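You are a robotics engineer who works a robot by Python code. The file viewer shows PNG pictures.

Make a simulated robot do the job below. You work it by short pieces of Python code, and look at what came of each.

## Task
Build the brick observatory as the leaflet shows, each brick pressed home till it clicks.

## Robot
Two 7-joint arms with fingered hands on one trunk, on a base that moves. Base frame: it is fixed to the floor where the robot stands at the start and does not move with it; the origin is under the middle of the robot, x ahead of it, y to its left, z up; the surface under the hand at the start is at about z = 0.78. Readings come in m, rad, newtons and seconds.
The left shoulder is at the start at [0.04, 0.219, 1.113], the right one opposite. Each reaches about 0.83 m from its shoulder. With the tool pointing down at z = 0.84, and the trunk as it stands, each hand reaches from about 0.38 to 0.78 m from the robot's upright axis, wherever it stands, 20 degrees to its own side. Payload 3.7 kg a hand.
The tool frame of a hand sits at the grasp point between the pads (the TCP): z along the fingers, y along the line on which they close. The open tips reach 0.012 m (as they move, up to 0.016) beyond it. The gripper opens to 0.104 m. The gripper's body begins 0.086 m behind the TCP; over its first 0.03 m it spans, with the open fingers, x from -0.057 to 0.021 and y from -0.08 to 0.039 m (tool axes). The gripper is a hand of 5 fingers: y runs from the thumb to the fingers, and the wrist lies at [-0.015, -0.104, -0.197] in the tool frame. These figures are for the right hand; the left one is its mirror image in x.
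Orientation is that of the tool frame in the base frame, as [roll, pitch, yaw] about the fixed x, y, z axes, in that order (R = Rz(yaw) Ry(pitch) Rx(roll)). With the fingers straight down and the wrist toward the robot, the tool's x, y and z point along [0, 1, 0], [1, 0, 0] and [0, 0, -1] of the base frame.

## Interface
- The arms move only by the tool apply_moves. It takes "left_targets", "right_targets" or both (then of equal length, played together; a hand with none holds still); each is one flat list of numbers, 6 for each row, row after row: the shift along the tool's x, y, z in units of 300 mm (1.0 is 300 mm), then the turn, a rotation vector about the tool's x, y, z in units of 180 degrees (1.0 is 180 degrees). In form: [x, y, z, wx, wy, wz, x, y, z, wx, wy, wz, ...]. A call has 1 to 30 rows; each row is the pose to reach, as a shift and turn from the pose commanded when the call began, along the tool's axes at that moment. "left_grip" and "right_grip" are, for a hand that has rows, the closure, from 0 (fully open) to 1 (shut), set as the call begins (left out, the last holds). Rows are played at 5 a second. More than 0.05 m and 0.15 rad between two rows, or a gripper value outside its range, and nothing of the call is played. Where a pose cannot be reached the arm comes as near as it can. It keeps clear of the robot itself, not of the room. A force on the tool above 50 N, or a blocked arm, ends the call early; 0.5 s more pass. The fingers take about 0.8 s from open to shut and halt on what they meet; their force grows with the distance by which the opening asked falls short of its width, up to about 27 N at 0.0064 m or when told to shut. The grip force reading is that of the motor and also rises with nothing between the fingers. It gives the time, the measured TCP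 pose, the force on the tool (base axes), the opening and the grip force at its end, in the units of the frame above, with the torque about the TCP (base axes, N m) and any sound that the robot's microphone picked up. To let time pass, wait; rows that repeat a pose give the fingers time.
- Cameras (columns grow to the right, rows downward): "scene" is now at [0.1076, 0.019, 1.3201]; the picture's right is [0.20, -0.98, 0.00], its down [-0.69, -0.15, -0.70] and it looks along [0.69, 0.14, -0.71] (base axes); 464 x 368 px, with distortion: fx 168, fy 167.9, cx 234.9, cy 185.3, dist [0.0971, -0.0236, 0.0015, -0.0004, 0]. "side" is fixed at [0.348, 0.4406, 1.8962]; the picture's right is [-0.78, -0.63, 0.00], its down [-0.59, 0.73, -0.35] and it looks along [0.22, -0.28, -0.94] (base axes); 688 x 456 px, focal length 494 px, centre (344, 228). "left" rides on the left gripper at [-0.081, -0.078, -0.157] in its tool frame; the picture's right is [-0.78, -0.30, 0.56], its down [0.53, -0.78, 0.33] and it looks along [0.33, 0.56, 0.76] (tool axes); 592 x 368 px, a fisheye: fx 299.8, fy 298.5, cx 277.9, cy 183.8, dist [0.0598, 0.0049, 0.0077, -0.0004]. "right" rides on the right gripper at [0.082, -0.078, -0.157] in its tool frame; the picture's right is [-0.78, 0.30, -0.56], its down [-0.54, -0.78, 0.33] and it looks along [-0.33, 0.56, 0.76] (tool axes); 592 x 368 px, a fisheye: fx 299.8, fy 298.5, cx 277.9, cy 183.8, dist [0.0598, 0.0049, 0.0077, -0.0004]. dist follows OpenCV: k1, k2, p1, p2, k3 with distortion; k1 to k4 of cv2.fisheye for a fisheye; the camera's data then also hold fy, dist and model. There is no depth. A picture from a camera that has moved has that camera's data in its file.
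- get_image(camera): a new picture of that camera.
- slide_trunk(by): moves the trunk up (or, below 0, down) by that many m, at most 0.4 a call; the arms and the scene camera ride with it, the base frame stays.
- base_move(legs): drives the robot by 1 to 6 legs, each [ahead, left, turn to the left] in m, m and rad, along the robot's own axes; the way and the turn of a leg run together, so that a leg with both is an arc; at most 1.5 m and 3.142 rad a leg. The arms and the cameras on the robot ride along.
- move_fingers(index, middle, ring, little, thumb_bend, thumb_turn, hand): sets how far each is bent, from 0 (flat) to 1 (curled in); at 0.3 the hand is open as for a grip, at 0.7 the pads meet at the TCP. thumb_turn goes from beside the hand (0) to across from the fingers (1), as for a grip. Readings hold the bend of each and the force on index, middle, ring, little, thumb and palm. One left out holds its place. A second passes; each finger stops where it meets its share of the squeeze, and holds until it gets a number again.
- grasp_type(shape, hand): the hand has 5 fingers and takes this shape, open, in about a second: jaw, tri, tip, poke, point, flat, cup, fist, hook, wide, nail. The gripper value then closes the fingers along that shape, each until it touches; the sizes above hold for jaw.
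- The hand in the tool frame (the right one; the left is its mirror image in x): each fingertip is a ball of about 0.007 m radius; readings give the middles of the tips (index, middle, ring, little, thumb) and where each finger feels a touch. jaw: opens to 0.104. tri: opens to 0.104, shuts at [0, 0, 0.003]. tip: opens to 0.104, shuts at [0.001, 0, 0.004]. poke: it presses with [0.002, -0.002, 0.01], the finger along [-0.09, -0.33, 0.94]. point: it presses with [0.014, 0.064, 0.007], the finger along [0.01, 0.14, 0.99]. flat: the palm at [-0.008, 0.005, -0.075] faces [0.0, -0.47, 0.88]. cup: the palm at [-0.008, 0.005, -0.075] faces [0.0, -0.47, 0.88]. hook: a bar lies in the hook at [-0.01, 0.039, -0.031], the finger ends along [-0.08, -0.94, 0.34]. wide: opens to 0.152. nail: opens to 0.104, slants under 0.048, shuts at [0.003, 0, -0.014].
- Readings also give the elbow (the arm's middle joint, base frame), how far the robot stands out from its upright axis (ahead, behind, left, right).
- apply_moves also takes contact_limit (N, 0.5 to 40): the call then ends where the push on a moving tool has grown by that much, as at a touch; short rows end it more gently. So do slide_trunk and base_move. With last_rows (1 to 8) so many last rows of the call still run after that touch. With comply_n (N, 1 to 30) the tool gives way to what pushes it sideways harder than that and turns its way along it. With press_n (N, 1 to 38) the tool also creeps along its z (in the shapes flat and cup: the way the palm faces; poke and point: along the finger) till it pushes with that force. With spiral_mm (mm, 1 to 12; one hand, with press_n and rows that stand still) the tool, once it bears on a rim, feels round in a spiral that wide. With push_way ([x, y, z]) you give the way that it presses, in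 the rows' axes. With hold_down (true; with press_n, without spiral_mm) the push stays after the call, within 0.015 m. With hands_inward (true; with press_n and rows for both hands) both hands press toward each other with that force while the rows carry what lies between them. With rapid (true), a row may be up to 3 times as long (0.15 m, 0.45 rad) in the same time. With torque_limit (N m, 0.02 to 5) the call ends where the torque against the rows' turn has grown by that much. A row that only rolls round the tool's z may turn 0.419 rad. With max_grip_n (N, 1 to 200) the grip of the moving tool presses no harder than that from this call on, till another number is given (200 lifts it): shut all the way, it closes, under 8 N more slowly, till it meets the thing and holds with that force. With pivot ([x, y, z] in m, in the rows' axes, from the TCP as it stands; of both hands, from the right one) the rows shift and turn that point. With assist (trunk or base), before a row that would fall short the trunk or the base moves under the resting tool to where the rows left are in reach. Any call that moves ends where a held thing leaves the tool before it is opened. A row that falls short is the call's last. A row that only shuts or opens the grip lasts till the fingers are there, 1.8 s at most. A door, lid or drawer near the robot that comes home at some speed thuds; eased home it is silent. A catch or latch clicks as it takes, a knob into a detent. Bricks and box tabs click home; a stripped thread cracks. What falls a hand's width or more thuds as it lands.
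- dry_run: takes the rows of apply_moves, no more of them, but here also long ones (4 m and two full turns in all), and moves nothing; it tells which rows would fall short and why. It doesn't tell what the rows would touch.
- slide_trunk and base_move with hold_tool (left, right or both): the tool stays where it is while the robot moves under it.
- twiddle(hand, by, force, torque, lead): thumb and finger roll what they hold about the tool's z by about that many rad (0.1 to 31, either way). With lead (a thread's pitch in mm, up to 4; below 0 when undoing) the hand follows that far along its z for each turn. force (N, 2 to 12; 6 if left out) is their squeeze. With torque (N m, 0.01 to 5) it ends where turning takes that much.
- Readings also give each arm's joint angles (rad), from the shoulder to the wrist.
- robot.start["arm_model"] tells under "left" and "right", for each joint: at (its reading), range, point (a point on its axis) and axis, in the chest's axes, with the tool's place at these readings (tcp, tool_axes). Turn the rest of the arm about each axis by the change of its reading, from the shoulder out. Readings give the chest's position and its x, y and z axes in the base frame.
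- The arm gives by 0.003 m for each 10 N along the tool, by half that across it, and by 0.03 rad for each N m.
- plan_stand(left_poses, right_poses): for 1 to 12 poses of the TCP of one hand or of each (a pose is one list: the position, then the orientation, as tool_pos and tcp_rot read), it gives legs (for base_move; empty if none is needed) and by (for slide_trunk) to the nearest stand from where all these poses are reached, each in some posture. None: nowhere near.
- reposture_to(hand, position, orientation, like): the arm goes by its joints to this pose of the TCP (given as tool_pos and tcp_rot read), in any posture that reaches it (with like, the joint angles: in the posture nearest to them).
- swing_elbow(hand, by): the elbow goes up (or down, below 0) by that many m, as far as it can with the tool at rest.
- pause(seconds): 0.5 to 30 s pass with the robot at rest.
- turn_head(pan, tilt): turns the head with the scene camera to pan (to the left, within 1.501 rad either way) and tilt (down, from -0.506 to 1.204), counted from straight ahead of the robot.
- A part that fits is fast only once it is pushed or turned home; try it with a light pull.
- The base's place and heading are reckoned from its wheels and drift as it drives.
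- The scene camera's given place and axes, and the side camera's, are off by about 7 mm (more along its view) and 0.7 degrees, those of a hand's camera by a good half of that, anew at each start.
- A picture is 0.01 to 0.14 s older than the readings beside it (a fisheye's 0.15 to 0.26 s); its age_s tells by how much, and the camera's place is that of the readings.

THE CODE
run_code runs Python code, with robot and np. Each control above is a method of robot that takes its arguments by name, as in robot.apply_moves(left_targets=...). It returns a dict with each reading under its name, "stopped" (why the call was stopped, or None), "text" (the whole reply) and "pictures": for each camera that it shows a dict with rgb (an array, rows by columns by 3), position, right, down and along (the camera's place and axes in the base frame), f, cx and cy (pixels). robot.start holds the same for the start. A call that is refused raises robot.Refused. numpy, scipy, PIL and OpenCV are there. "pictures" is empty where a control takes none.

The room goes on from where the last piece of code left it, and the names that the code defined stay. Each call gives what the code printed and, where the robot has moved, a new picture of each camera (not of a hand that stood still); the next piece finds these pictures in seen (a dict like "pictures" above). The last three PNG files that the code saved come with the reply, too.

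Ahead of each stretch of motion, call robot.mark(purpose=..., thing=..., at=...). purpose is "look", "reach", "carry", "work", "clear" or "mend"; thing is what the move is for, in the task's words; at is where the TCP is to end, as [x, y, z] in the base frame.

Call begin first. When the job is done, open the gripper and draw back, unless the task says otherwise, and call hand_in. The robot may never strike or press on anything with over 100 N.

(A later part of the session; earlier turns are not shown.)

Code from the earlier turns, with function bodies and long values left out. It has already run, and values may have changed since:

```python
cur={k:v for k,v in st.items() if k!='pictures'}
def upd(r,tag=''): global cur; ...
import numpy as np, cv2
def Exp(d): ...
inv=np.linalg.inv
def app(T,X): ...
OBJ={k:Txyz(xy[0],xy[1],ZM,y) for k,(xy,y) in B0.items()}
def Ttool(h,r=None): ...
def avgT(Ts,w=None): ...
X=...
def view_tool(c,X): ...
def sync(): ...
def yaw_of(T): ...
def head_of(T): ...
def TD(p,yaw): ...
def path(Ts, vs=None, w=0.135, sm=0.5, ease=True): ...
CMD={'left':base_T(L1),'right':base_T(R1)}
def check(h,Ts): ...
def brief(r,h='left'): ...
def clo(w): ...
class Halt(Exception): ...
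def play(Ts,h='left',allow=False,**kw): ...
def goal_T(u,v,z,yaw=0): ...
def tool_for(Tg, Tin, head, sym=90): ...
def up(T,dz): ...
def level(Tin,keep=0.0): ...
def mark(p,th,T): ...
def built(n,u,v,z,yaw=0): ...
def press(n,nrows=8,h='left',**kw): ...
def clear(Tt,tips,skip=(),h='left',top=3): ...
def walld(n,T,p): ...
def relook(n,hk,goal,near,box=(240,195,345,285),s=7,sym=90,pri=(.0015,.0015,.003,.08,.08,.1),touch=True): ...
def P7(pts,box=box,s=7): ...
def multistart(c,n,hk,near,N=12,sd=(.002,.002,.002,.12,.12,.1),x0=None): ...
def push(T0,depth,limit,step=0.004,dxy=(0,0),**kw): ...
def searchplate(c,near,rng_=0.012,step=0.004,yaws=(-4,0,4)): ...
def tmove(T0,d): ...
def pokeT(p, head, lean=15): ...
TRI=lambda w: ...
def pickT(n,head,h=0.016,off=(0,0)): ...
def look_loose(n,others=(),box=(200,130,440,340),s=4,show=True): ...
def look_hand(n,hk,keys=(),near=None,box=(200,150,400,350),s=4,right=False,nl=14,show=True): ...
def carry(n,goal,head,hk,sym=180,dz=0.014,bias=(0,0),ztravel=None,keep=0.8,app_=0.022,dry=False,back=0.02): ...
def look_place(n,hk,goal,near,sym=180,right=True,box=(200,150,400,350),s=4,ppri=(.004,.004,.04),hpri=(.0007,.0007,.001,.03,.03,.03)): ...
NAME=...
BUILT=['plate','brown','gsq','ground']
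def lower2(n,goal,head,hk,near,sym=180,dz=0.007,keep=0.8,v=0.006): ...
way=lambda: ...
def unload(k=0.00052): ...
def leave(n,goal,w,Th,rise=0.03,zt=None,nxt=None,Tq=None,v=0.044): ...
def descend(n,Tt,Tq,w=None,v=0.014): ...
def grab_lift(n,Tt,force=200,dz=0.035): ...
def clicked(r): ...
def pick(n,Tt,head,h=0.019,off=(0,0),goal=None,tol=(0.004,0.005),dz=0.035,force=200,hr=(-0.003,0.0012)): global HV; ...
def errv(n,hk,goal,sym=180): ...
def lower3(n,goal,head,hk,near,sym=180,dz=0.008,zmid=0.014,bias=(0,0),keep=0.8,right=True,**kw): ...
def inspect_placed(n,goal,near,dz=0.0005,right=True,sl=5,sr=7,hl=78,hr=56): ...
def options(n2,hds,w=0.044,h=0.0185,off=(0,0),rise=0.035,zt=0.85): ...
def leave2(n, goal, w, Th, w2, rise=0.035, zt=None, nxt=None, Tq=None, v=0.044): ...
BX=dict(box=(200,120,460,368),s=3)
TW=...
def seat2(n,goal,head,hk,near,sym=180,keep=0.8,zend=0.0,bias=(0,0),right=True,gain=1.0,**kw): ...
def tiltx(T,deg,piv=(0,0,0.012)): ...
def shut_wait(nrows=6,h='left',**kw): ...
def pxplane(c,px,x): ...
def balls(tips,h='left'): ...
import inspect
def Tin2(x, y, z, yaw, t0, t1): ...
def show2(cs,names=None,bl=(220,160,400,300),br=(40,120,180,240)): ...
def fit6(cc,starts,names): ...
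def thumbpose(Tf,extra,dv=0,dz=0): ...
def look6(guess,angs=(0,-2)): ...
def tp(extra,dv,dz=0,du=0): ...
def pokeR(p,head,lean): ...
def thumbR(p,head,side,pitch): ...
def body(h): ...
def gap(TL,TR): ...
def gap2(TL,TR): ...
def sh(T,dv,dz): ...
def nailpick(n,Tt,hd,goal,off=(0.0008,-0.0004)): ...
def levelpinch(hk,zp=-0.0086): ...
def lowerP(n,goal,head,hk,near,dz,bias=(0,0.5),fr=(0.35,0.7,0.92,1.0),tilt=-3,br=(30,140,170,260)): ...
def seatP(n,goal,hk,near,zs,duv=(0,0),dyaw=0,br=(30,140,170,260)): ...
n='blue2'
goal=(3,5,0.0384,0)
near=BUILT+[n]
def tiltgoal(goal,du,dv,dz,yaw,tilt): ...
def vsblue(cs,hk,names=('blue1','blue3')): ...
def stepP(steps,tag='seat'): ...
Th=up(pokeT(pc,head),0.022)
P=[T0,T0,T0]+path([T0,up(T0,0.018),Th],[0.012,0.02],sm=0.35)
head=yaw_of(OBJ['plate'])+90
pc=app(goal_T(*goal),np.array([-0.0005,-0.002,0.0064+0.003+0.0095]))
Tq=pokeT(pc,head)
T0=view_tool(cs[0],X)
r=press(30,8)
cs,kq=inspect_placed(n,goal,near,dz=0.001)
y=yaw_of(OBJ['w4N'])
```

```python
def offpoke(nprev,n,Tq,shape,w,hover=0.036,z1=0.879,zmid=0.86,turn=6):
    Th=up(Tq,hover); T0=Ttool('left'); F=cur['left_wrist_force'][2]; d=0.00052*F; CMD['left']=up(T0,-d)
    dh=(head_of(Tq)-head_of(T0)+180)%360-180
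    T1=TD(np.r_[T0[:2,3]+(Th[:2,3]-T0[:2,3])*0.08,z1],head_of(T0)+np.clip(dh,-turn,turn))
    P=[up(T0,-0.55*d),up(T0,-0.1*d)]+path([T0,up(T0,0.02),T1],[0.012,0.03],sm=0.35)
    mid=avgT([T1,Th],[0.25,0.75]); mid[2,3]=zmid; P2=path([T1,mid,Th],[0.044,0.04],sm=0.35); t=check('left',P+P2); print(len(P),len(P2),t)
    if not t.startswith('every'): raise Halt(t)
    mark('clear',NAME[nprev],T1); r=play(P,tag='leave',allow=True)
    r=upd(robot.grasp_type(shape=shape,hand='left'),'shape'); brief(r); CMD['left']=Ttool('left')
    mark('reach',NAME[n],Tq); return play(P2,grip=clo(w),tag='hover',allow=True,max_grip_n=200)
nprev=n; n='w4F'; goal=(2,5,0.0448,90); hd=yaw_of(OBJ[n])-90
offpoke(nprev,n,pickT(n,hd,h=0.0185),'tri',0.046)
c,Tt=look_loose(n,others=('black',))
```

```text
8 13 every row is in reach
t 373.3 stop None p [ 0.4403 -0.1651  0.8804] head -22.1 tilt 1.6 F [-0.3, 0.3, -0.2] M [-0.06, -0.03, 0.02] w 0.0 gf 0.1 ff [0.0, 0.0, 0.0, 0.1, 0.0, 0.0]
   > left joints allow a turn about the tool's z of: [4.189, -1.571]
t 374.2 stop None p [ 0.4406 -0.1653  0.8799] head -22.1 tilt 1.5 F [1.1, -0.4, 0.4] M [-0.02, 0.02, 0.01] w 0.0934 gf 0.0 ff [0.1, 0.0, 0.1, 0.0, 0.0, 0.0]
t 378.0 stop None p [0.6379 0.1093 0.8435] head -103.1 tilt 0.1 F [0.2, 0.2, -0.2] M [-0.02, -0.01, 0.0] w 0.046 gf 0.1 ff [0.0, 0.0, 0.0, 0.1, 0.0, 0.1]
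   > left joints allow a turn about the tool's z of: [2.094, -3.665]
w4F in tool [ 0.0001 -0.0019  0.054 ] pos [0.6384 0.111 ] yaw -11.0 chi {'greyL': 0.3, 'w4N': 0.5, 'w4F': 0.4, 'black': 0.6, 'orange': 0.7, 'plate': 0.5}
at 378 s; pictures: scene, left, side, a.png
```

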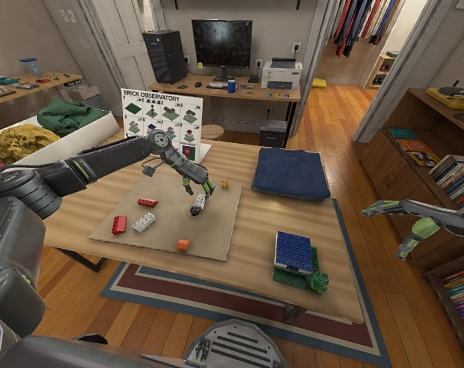

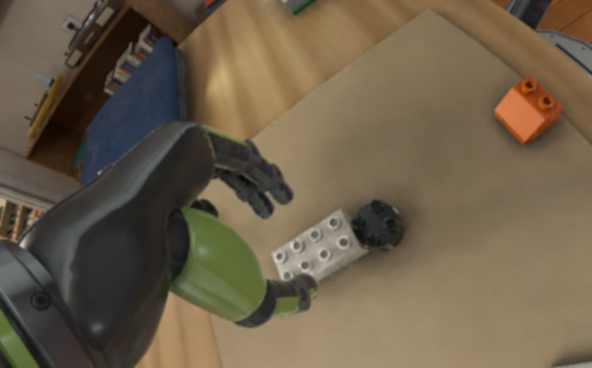

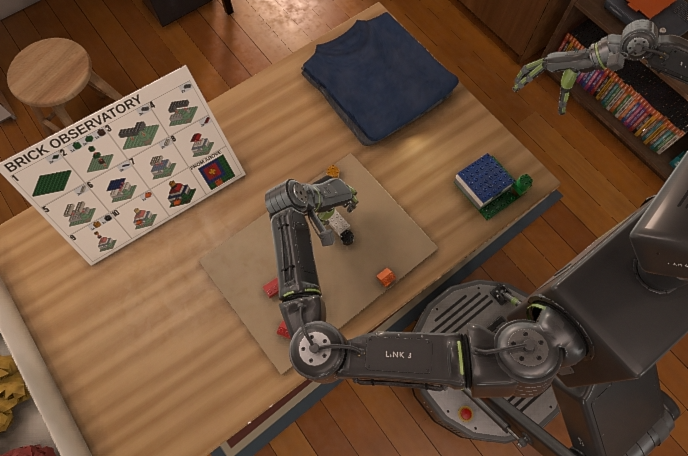

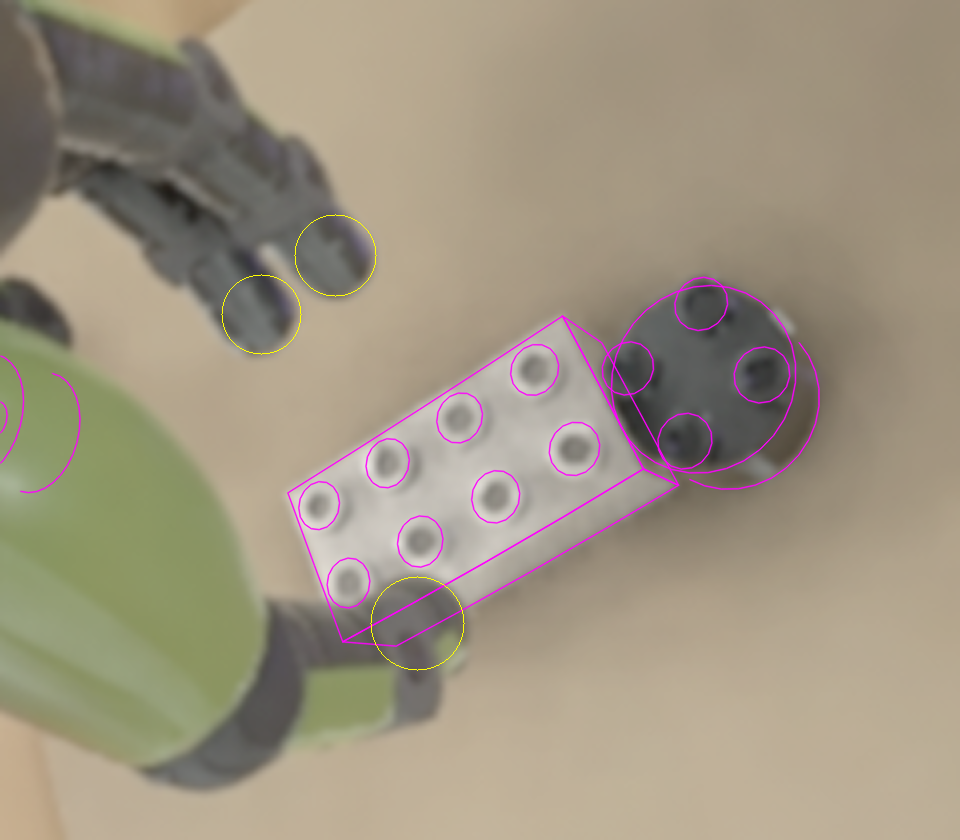

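```python
hd=yaw_of(OBJ[n])-90
hk=pick(n,Tt,hd,h=0.0185,goal=goal)
near=BUILT+[n]; head=yaw_of(OBJ['plate'])
home=tool_for(goal_T(*goal),level(Exp(X[hk]),0.8),head,180); print(head_of(home),clear(home,cur['left_fingertips'],skip=(n,),top=3))
P=carry(n,goal,head,hk,sym=180,dz=0.016,bias=(0,0.6),dry=True)
```

```text
t 379.4 stop None p [0.6383 0.1103 0.8076] head -101.3 tilt 0.2 F [-0.1, -0.3, 0.2] M [0.02, 0.0, 0.01] w 0.046 gf 0.0 ff [0.0, 0.0, 0.0, 0.0, 0.0, 0.1]
   > left joints allow a turn about the tool's z of: [2.094, -3.665]
w4F in tool [0.0017 0.0001 0.0178] pos [0.6393 0.1108] yaw -10.8 chi {'w4F': 0.5, 'black': 1.0, 'orange': 1.0}
t 380.9 stop None p [0.6383 0.1123 0.8069] head -101.3 tilt 0.2 F [-0.4, -0.5, -0.5] M [0.02, -0.04, -0.02] w 0.022 gf 27.1 ff [13.1, 12.4, 0.1, 0.0, 25.5, 0.0]
   > left_mean force: [0.02, -0.09, 0.18]
   > left_touch: [[-0.0076, 0.0143, 0.004], [0.0081, 0.0151, 0.0045], -, -, [0.0002, -0.0162, 0.0028]]
   > right_mean force: [-0.03, 0.1, 0.09]
   > left joints allow a turn about the tool's z of: [2.094, -3.665]
[[-0.0085, 0.0177, 0.0044], [0.0083, 0.019, 0.0046], [-0.0005, -0.0222, 0.0027]] [0.61, 0.61, 0.98, 0.99, 0.58, 1.0]
t 382.1 stop None p [0.6383 0.1116 0.8419] head -101.3 tilt 0.1 F [0.0, -0.3, -0.1] M [0.01, -0.02, 0.0] w 0.0214 gf 26.9 ff [13.2, 12.1, 0.0, 0.1, 25.2, 0.0]
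   > left_touch: [[-0.0064, 0.0141, 0.0042], [0.0092, 0.014, 0.004], -, -, [-0.0002, -0.0168, 0.0025]]
   > left joints allow a turn about the tool's z of: [2.094, -3.665]
in hand [ 2.1 -1.3 17.8] yaw 0.2 tilt [-0.8 -0.5] sd [0.4 0.3 0.5] chi {'greyL': 0.5, 'w4F': 0.0, 'black': 0.5, 'orange': 1.0, 'plate': 0.5}
-106.0583956192589 [(1.0, 'blue2', [-7, 18, 5]), (6.0, 'blue3', [-7, 18, 5]), (8.7, 'blue1', [8, 19, 4])]
12 every row is in reach
at 382 s; pictures: scene, left, side, a.png
```

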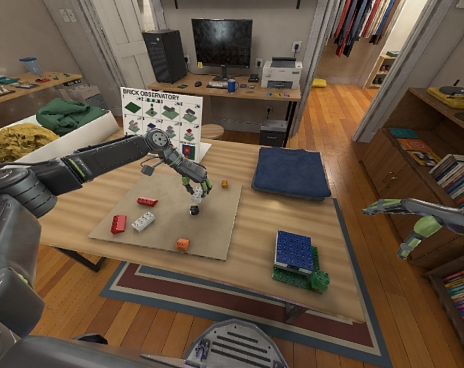

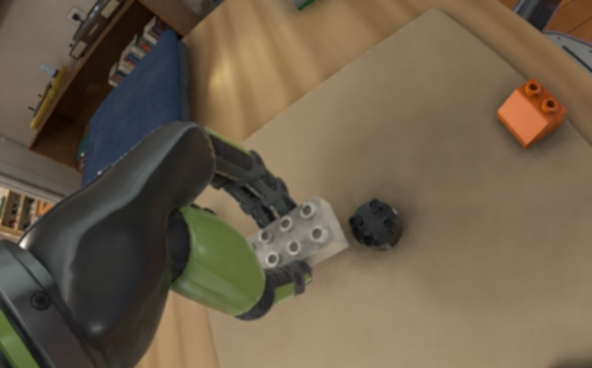

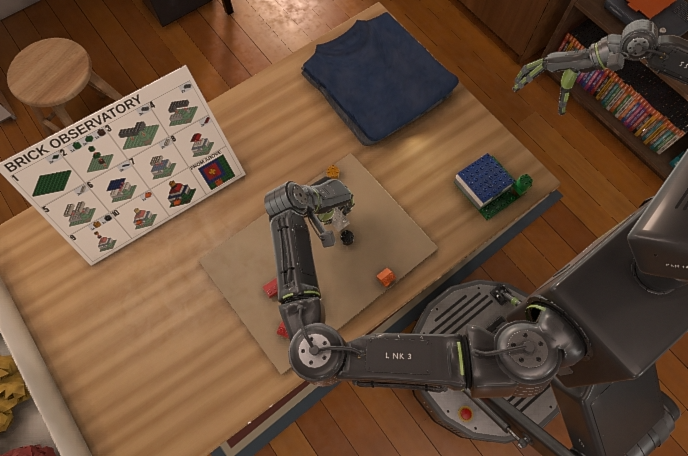

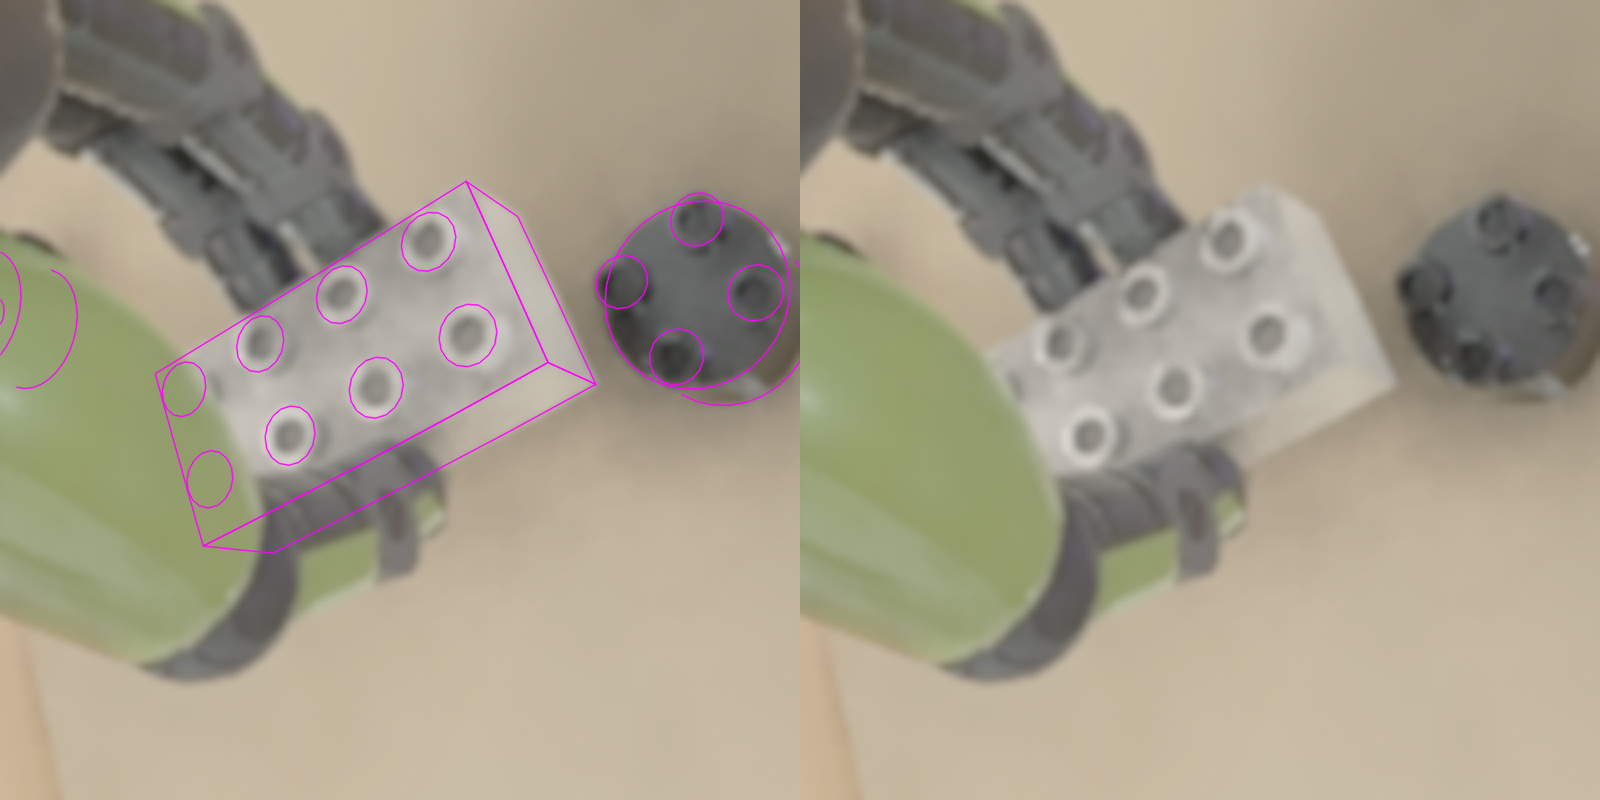

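```python
carry(n,goal,head,hk,sym=180,dz=0.017,bias=(0,0.6))
hk,cs=look_place(n,hk,goal,near,hpri=(.001,.001,.002,.05,.05,.03),**BX)
```

```text
12 every row is in reach
t 385.5 stop None p [ 0.4294 -0.1778  0.8685] head -105.6 tilt 0.9 F [0.8, 1.1, 0.0] M [-0.02, 0.03, 0.0] w 0.0214 gf 27.5 ff [12.8, 12.5, 0.0, 0.0, 25.5, 0.0]
   > left_touch: [[-0.0077, 0.0137, 0.0047], [0.0088, 0.0155, 0.0033], -, -, [0.0008, -0.0172, 0.0027]]
   > left joints allow a turn about the tool's z of: [2.793, -2.967]
in hand [ 2.4 -1.1 18.3] yaw 1.3 tilt [-0.3 -0.3] sd [0.2 0.2 0.3] [ 0.4036 -0.202  -1.8507] | du 5.0 dv -1.6 dz 18.0 mm, yaw -0.9, tilt (0.4 -0.1) chi {'w6F': 0.6, 'greyM': 0.8, 'greyL': 0.4, 'gsq': 0.8, 'w6N': 0.6, 'blue2': 0.5, 'blue3': 0.9, 'w4F': 0.4, 'brown': 0.5, 'ground': 0.8, 'greyR': 0.5, 'plate': 0.9, 'blue1': 0.5}
at 386 s; pictures: scene, left, side, a.png
```

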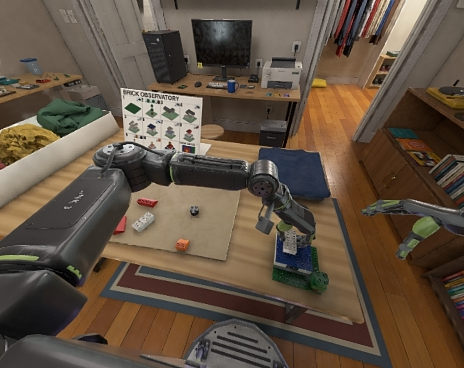

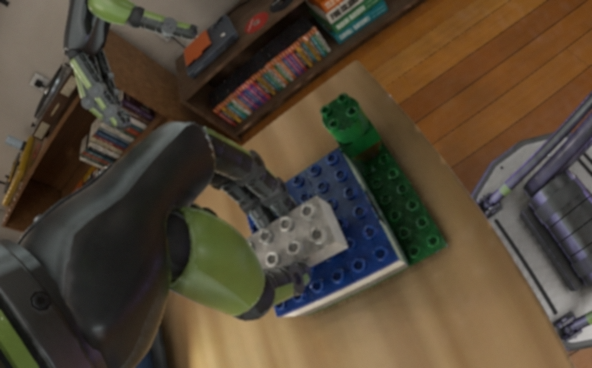

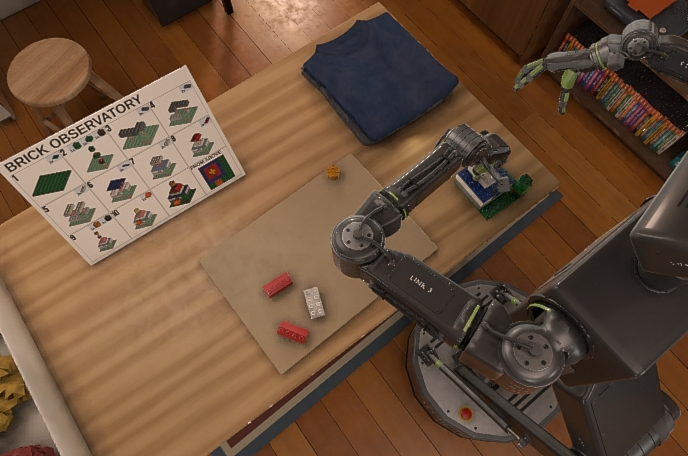

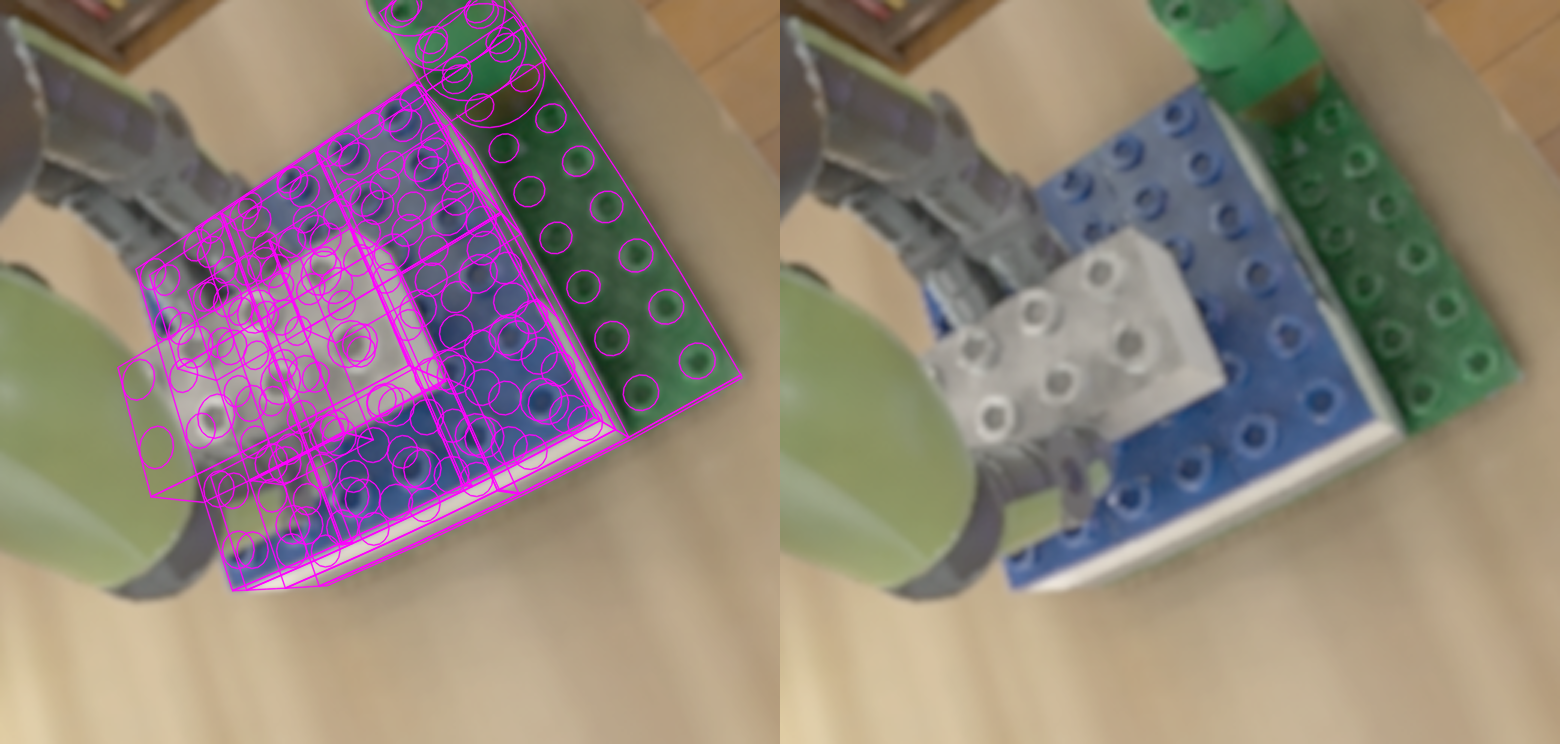

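```python
head=yaw_of(OBJ['plate'])
hk,cs=lower3(n,goal,head,hk,near,sym=180,dz=0.008,zmid=0.014,bias=(0,0.5),**BX); print(errv(n,hk,goal))
show2(cs,bl=(220,170,400,310),br=(30,110,170,230))
```

```text
t 386.6 stop None p [ 0.4263 -0.1754  0.8589] head -105.1 tilt 0.3 F [0.0, -0.9, -0.4] M [0.03, -0.01, -0.01] w 0.0214 gf 27.2 ff [12.8, 12.6, 0.1, 0.0, 25.5, 0.1]
   > left_touch: [[-0.0074, 0.0147, 0.0041], [0.0086, 0.0155, 0.0033], -, -, [0.0012, -0.017, 0.0037]]
   > left joints allow a turn about the tool's z of: [2.967, -2.967]
in hand [ 2.3 -1.3 17.9] yaw 1.4 tilt [-0.4 -0.2] sd [0.2 0.2 0.3] [ 0.4036 -0.203  -1.8503] | du 0.4 dv 1.8 dz 9.0 mm, yaw -0.4, tilt (-0.2 0.1) chi {'w6F': 0.9, 'greyM': 1.0, 'greyL': 0.6, 'gsq': 0.5, 'w6N': 0.5, 'blue2': 0.6, 'blue3': 0.6, 'w4F': 0.4, 'brown': 0.4, 'ground': 0.5, 'greyR': 0.4, 'plate': 0.3}
(array([0.4075, 1.7818, 8.9924]), -0.4212107226411774, array([-0.1581,  0.1106]))
at 387 s; pictures: scene, left, side, a.png
```

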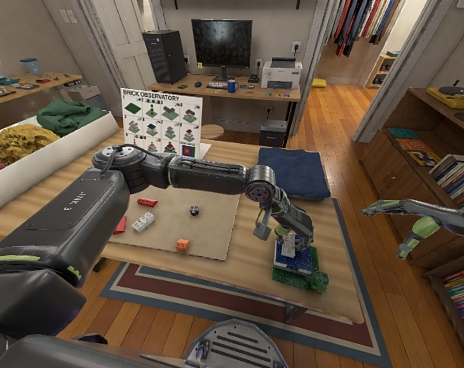

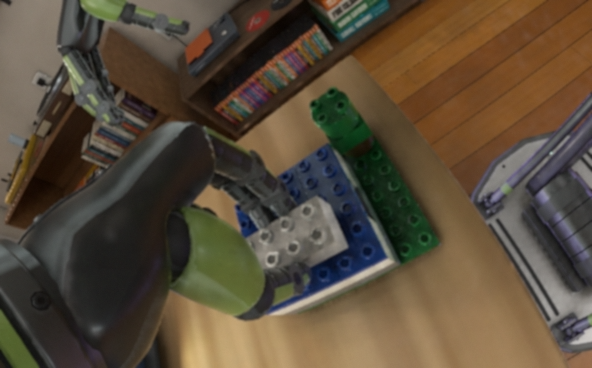

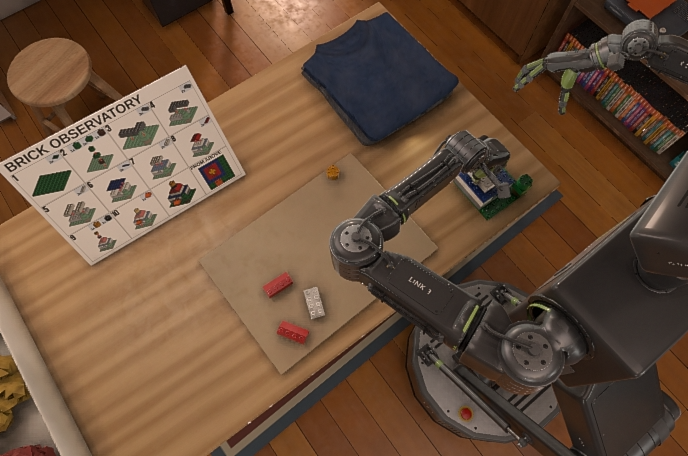

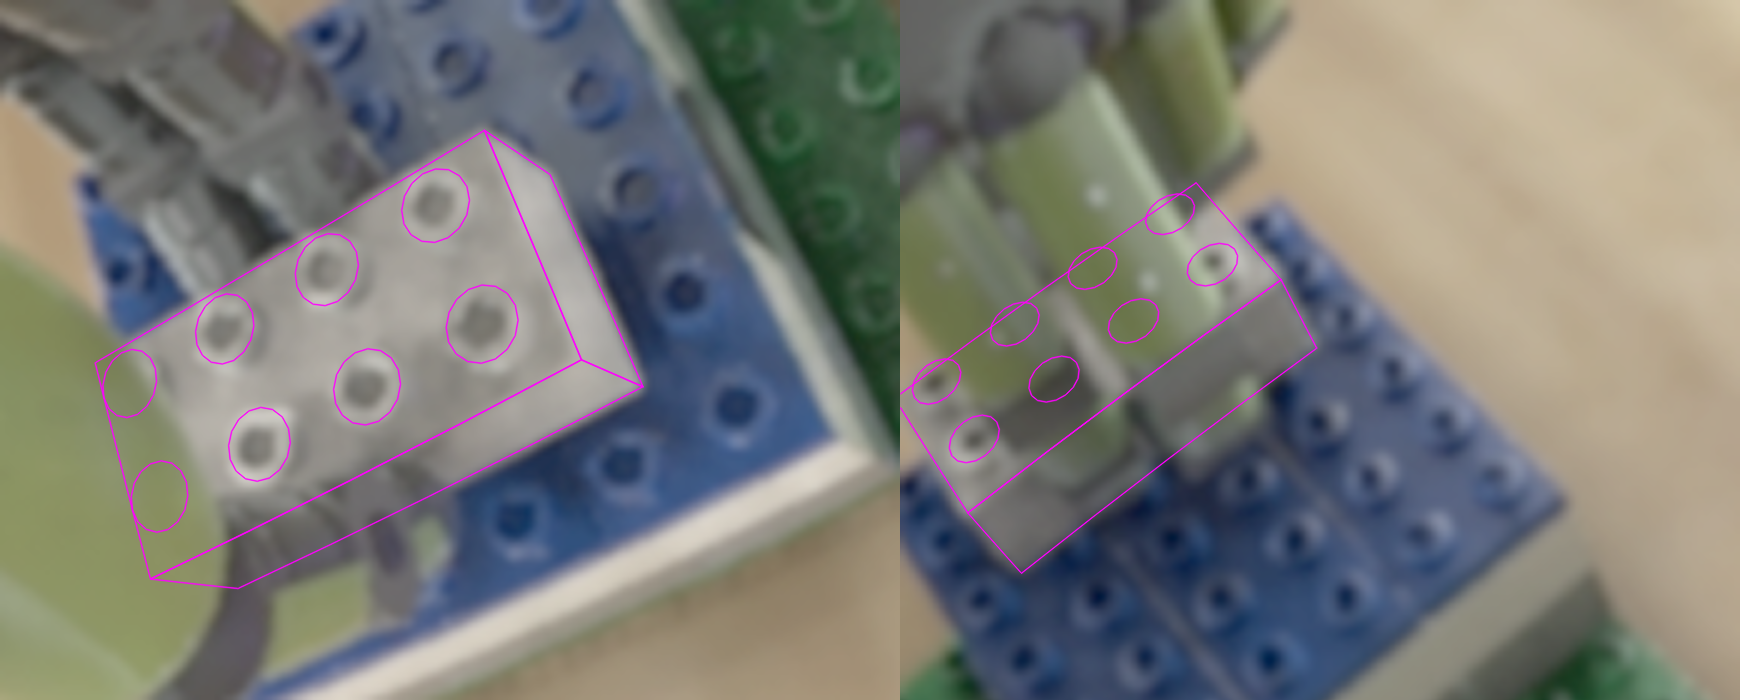

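```python
hk,cs=seat2(n,goal,head,hk,near,sym=180,zend=0.0,bias=(0,0.5),gain=1.0,**BX)
show2(cs,bl=(220,170,400,310),br=(30,110,170,230))
```

```text
t 387.8 stop None p [ 0.4245 -0.1776  0.8522] head -104.6 tilt 0.2 F [-0.2, 2.1, 5.9] M [0.01, 0.0, -0.03] w 0.0214 gf 27.4 ff [13.1, 12.8, 0.1, 0.1, 27.2, 0.0]
   > left_touch: [[-0.0073, 0.0141, 0.0037], [0.009, 0.0142, 0.0034], -, -, [0.0013, -0.0176, 0.0032]]
   > left joints allow a turn about the tool's z of: [2.967, -2.793]
in hand [ 2.2 -1.8 17.3] yaw 1.5 tilt [-0.3  0.2] sd [0.2 0.2 0.3] [ 0.4031 -0.2033 -1.848 ] | du 0.2 dv -0.2 dz 3.0 mm, yaw -0.1, tilt (-0.1 -0.1) chi {'w6F': 0.7, 'greyM': 0.8, 'greyL': 0.4, 'gsq': 0.9, 'w6N': 0.6, 'blue2': 0.4, 'blue3': 0.6, 'w4F': 0.3, 'brown': 0.3, 'ground': 0.7, 'greyR': 0.6, 'plate': 0.8}
raw dz 3.1
at 388 s; pictures: scene, left, side, a.png
```

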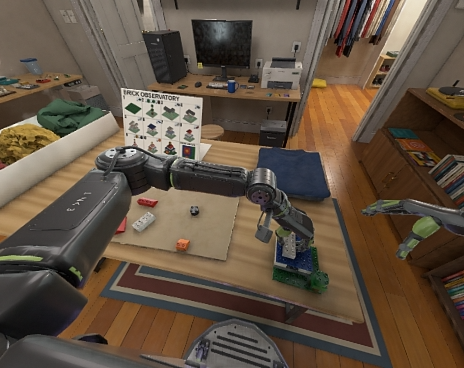

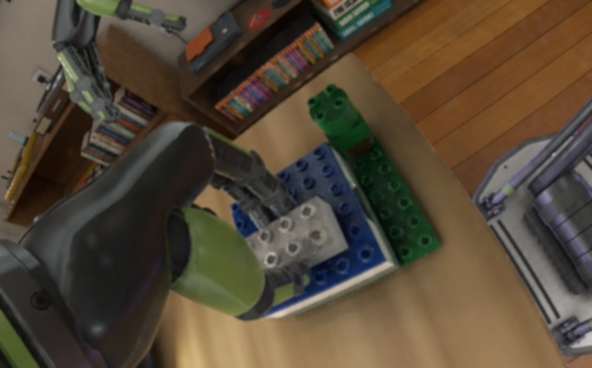

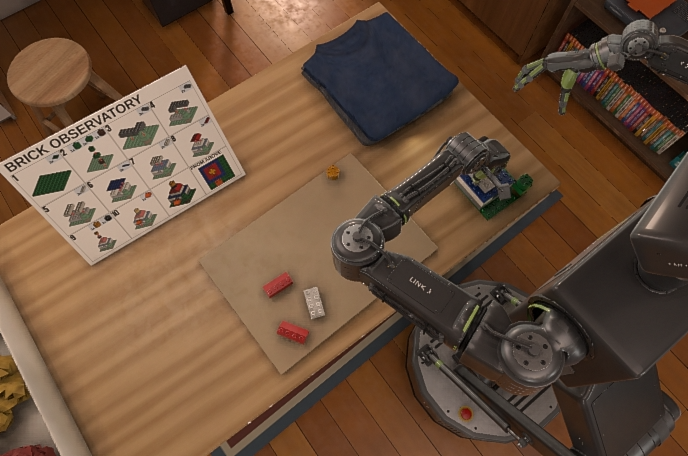

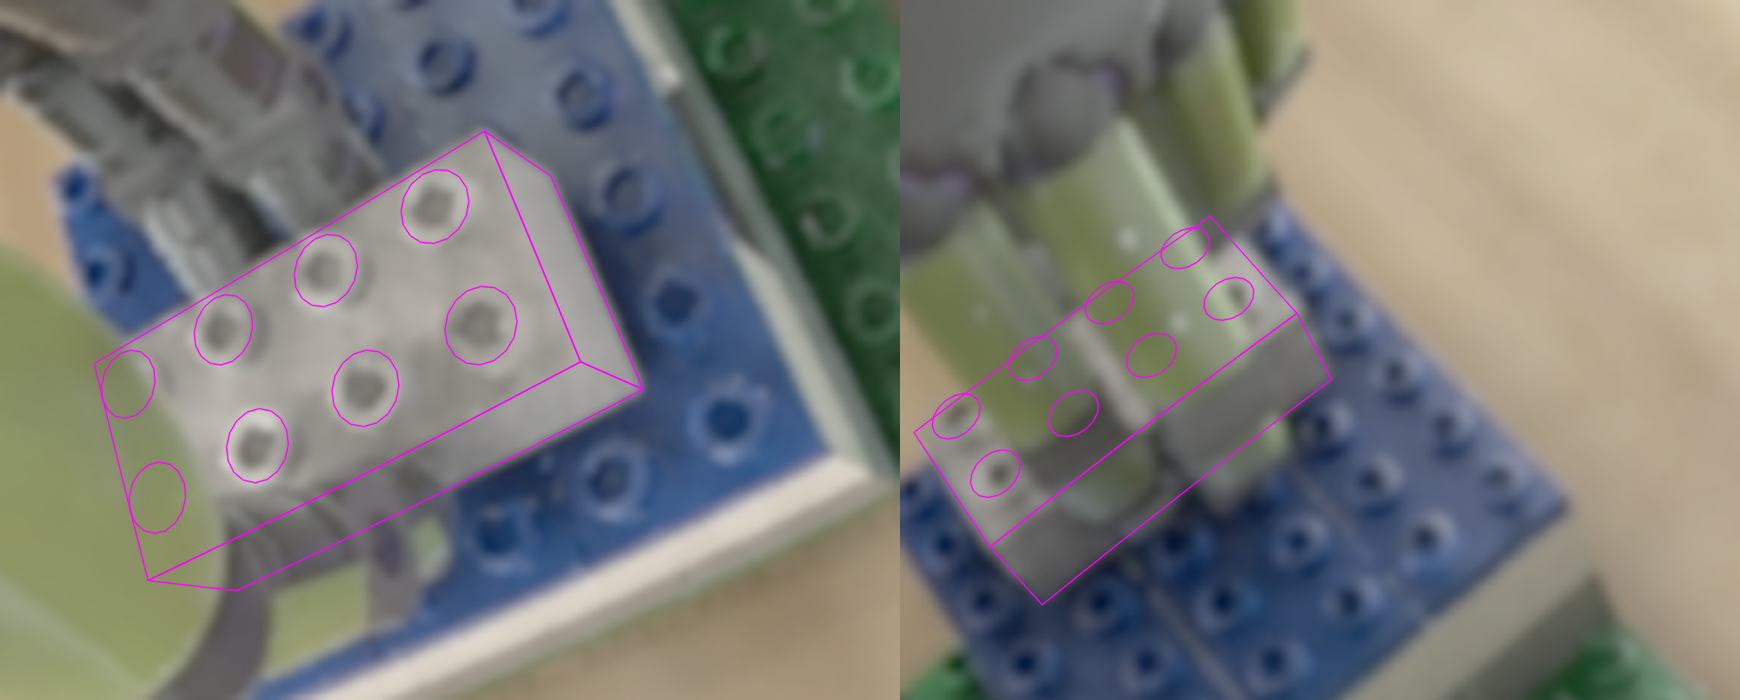

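```python
r=press(28,6); print(clicked(r))
cs,kq=inspect_placed(n,goal,near)
```

```text
t 389.1 stop None p [ 0.4236 -0.1785  0.8472] head -104.5 tilt 0.4 F [0.5, 2.9, 26.7] M [0.12, -0.06, 0.01] w 0.0225 gf 27.5 ff [14.2, 13.7, 0.0, 0.0, 33.2, 0.1]
   > left_mean force: [-0.19, 2.91, 19.93]
   > left_touch: [[-0.0071, 0.0121, 0.0038], [0.0095, 0.0133, 0.0032], -, -, [0.0007, -0.0192, 0.0036]]
   > right_mean force: [0.18, -0.08, 0.03]
   > left joints allow a turn about the tool's z of: [2.967, -2.793]
   > heard: click
True
w4F du -0.1 dv 0.0 dz 0.6 mm tilt (-0.5 -0.3) yaw -0.1 sd [0.5 0.5 0.4 0.6 0.5 0.3] [ 0.4026 -0.2034 -1.8478]
at 389 s; pictures: scene, left, side, b.png
```

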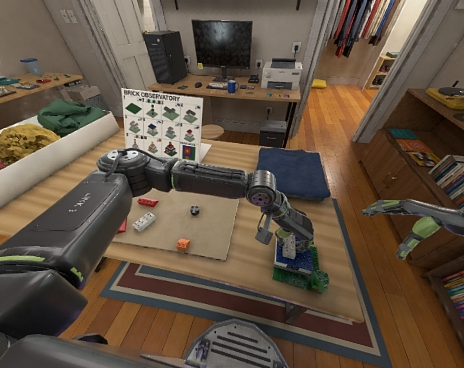

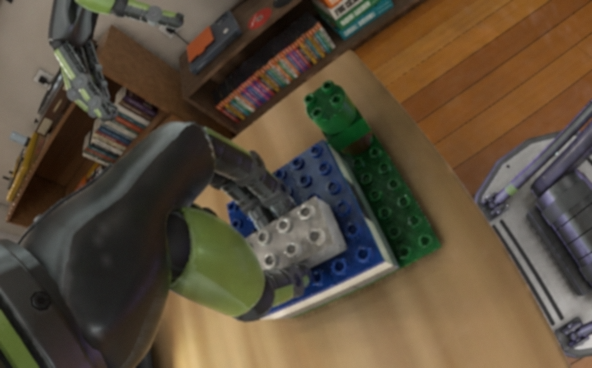

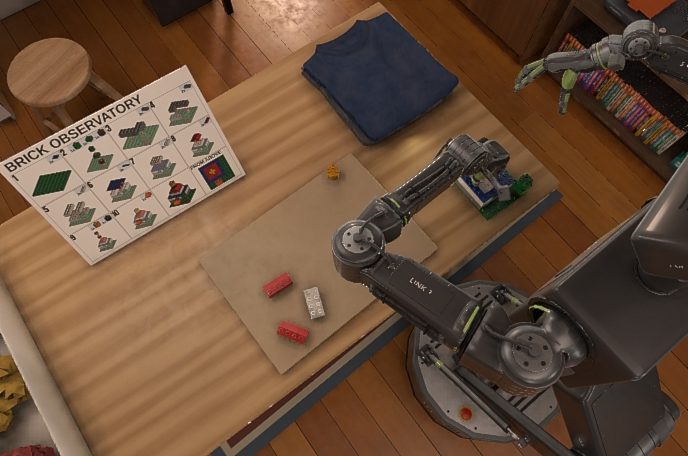

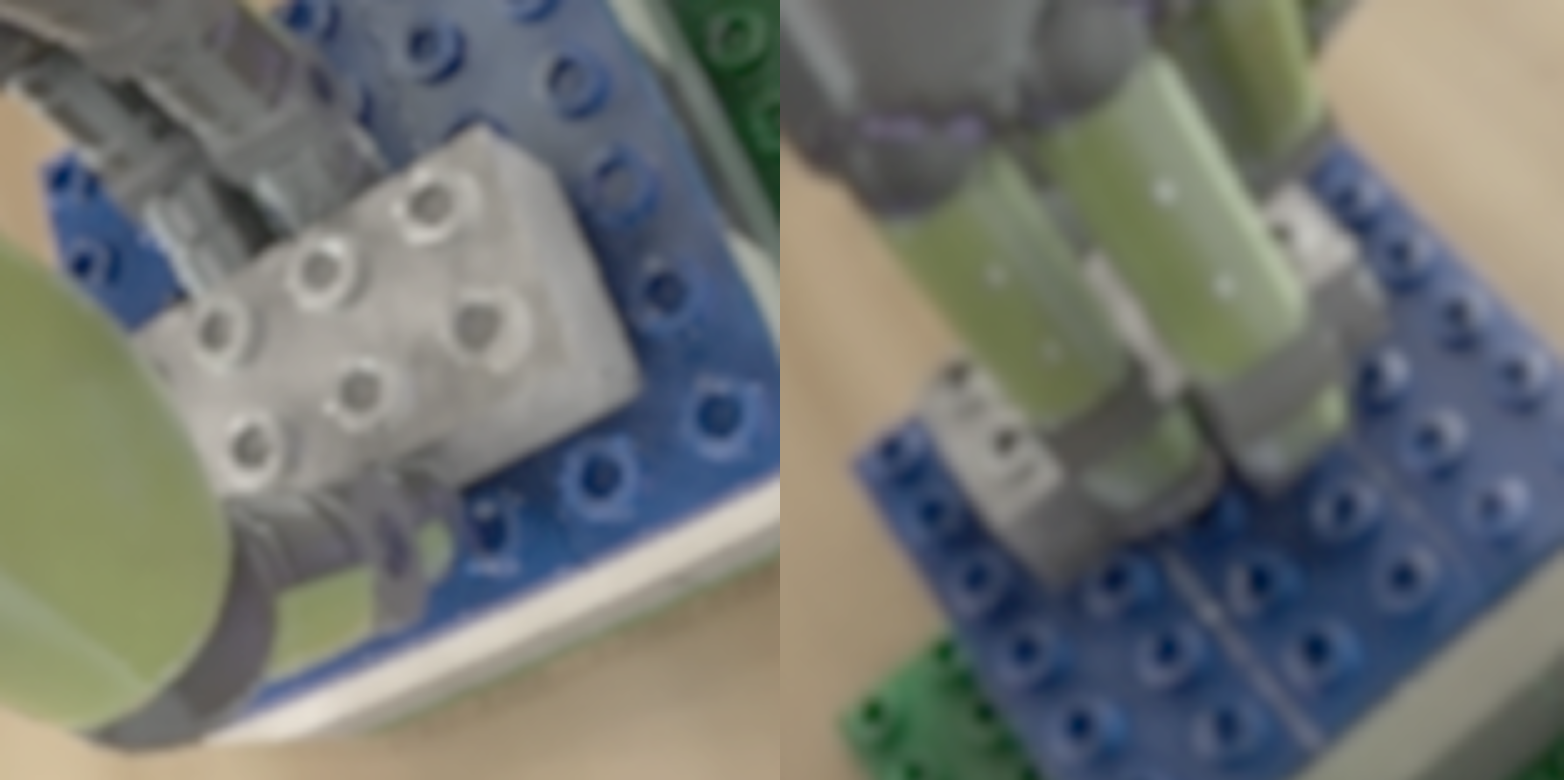

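```python
n2='w4N'; hd=yaw_of(OBJ[n2]); Tq=pickT(n2,hd,h=0.0178); Th=up(Tq,0.036)
T0=Ttool('left'); CMD['left']=T0; T1=up(T0,0.033); mid=avgT([T1,Th],[0.7,0.3]); mid[2,3]=0.88
P=path([T0,T1,mid,Th,Tq],[0.016,0.044,0.044,0.02],sm=0.35); t=check('left',P); print(len(P),t,clear(Tq,TRI(0.078),skip=(n2,)))
if t.startswith('every'):
    unload(); leave2(n,goal,0.045,Th,0.078,rise=0.033,zt=0.88,nxt=n2,Tq=Tq)
    n=n2; goal=(4,5,0.0448,90); c,Tt=look_loose(n)
```

```text
18 every row is in reach [(19.9, 'red1', [9, 46, -2]), (20.5, 'red2', [0, -46, -4])]
t 390.0 stop None p [ 0.4233 -0.1772  0.8481] head -104.6 tilt 0.3 F [1.0, -1.0, 2.7] M [-0.03, 0.01, -0.01] w 0.0217 gf 27.1 ff [13.8, 12.9, 0.0, 0.1, 25.8, 0.0]
   > left_touch: [[-0.0067, 0.0125, 0.0044], [0.0092, 0.0142, 0.0035], -, -, [0.001, -0.0183, 0.0035]]
   > left joints allow a turn about the tool's z of: [2.967, -2.967]
16 every row is in reach
t 391.5 stop None p [ 0.4277 -0.1688  0.8788] head -103.5 tilt 0.4 F [0.4, 0.0, -0.3] M [0.01, 0.01, 0.03] w 0.0452 gf 0.1 ff [0.0, 0.0, 0.1, 0.0, 0.1, 0.1]
   > left joints allow a turn about the tool's z of: [2.967, -2.793]
t 394.6 stop None p [0.5537 0.2986 0.8403] head -34.5 tilt 0.1 F [-0.8, -0.3, -0.1] M [-0.02, -0.01, -0.01] w 0.0787 gf 0.1 ff [0.1, 0.1, 0.0, 0.0, 0.0, 0.1]
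   > left joints allow a turn about the tool's z of: [3.142, -2.618]
w4N in tool [-0.0021  0.0029  0.0523] pos [0.5537 0.2949] yaw -34.7 chi {'red1': 0.4, 'red2': 1.0, 'w4N': 0.1, 'black': 0.8, 'orange': 1.3}
at 395 s; pictures: scene, left, side, a.png
```

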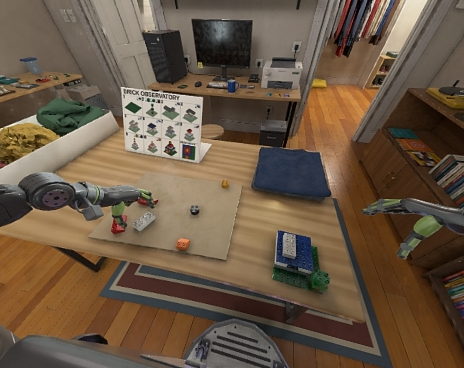

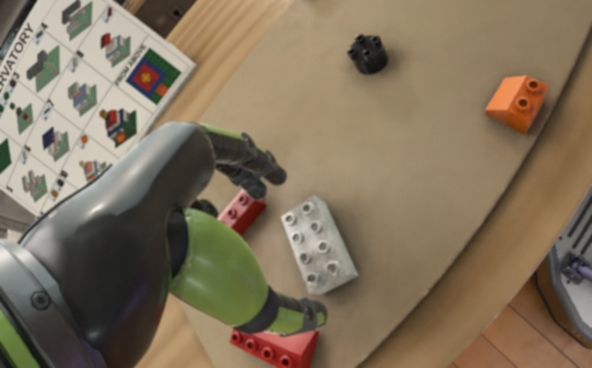

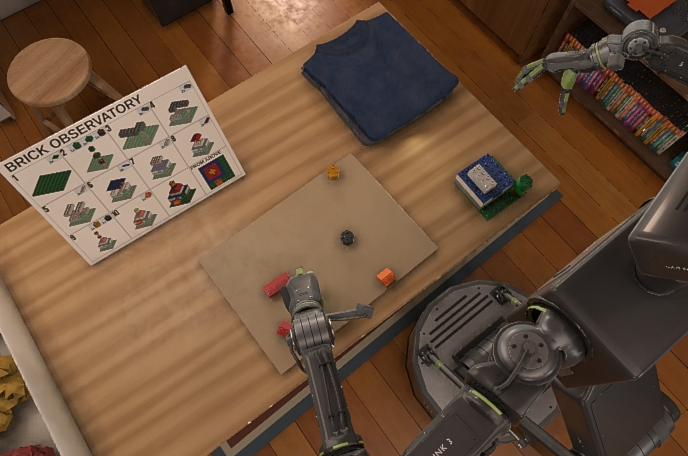

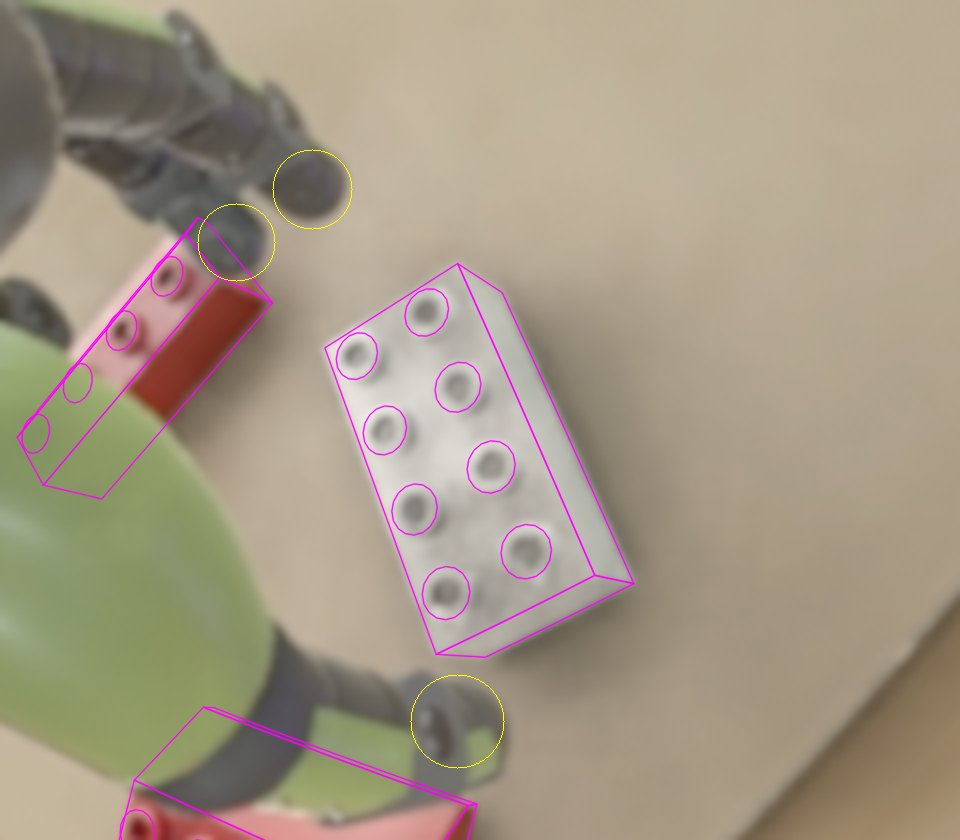

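```python
hd=yaw_of(OBJ[n])
hk=pick(n,Tt,hd,h=0.0178,off=(0.0008,0),goal=goal)
near=BUILT+[n]; head=yaw_of(OBJ['plate'])+90
home=tool_for(goal_T(*goal),level(Exp(X[hk]),0.8),head,180); print(head_of(home),clear(home,cur['left_fingertips'],skip=(n,),top=3))
P=carry(n,goal,head,hk,sym=180,dz=0.028,bias=(2,0.6),app_=0.008,dry=True)
for T in P: print(T[:3,3].round(4),end=' ')
```

```text
t 396.8 stop None p [0.5532 0.2915 0.8076] head -34.6 tilt 0.2 F [-0.5, 0.7, -0.4] M [0.01, -0.02, -0.01] w 0.0787 gf 0.1 ff [0.0, 0.0, 0.0, 0.1, 0.0, 0.0]
   > left joints allow a turn about the tool's z of: [3.142, -2.618]
w4N in tool [ 0.003  -0.0006  0.0179] pos [0.5539 0.295 ] yaw -35.1 chi {'red2': 1.5, 'w4N': 0.5, 'black': 0.8, 'orange': 1.3}
t 398.1 stop None p [0.5538 0.2907 0.808 ] head -34.6 tilt 0.2 F [0.8, -0.1, 1.0] M [0.01, -0.03, 0.02] w 0.0619 gf 19.2 ff [0.9, 0.0, 0.0, 0.0, 1.0, 0.0]
   > left_mean force: [0.03, 0.13, -0.29]
   > left_touch: [[-0.0089, 0.0308, 0.0035], -, -, -, [0.0, -0.0331, 0.0024]]
   > right_mean force: [-0.07, 0.18, 0.15]
   > left joints allow a turn about the tool's z of: [3.142, -2.618]
[[-0.0091, 0.0358, 0.0038], [0.0087, 0.0371, 0.0036], [-0.0006, -0.041, 0.0033]] [0.48, 0.47, 0.95, 0.96, 0.45, 0.99]
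t 399.3 stop None p [0.5545 0.2915 0.8455] head -34.6 tilt 0.2 F [0.5, 0.6, -0.7] M [0.0, 0.02, 0.0] w 0.0513 gf 26.9 ff [13.6, 13.3, 0.0, 0.1, 27.0, 0.1]
   > left_touch: [[-0.0084, 0.0312, 0.0037], [0.0092, 0.031, 0.0045], -, -, [-0.0001, -0.0322, 0.0032]]
   > left joints allow a turn about the tool's z of: [3.142, -2.618]
in hand [ 4.5  0.  18.8] yaw 90.7 tilt [-0.4 -1.4] sd [0.5 0.4 0.6] chi {'red1': 0.5, 'red2': 1.4, 'w4N': 0.3, 'black': 1.1, 'orange': 1.0}
-15.187524531945447 [(2.0, 'blue1', [-9, 35, 4]), (3.7, 'blue3', [0, -37, 4]), (4.5, 'w4F', [9, 35, 1])]
16 every row is in reach
[0.5503 0.2776 0.8509] [0.5434 0.2524 0.8654] [0.5347 0.22   0.8818] [0.5245 0.1825 0.8865] [0.5138 0.1429 0.8865] [0.5031 0.1032 0.8865] [0.4923 0.0636 0.8865] [0.4816 0.0239 0.8865] [ 0.4709 -0.0158  0.8865] [ 0.4601 -0.0554  0.8865] [ 0.4494 -0.0951  0.8865] [ 0.4387 -0.1347  0.8865] [ 0.4281 -0.1738  0.8864] [ 0.4211 -0.1996  0.8839] [ 0.4184 -0.2097  0.8804] [ 0.4172 -0.2143  0.8785]
at 399 s; pictures: scene, left, side, a.png
```

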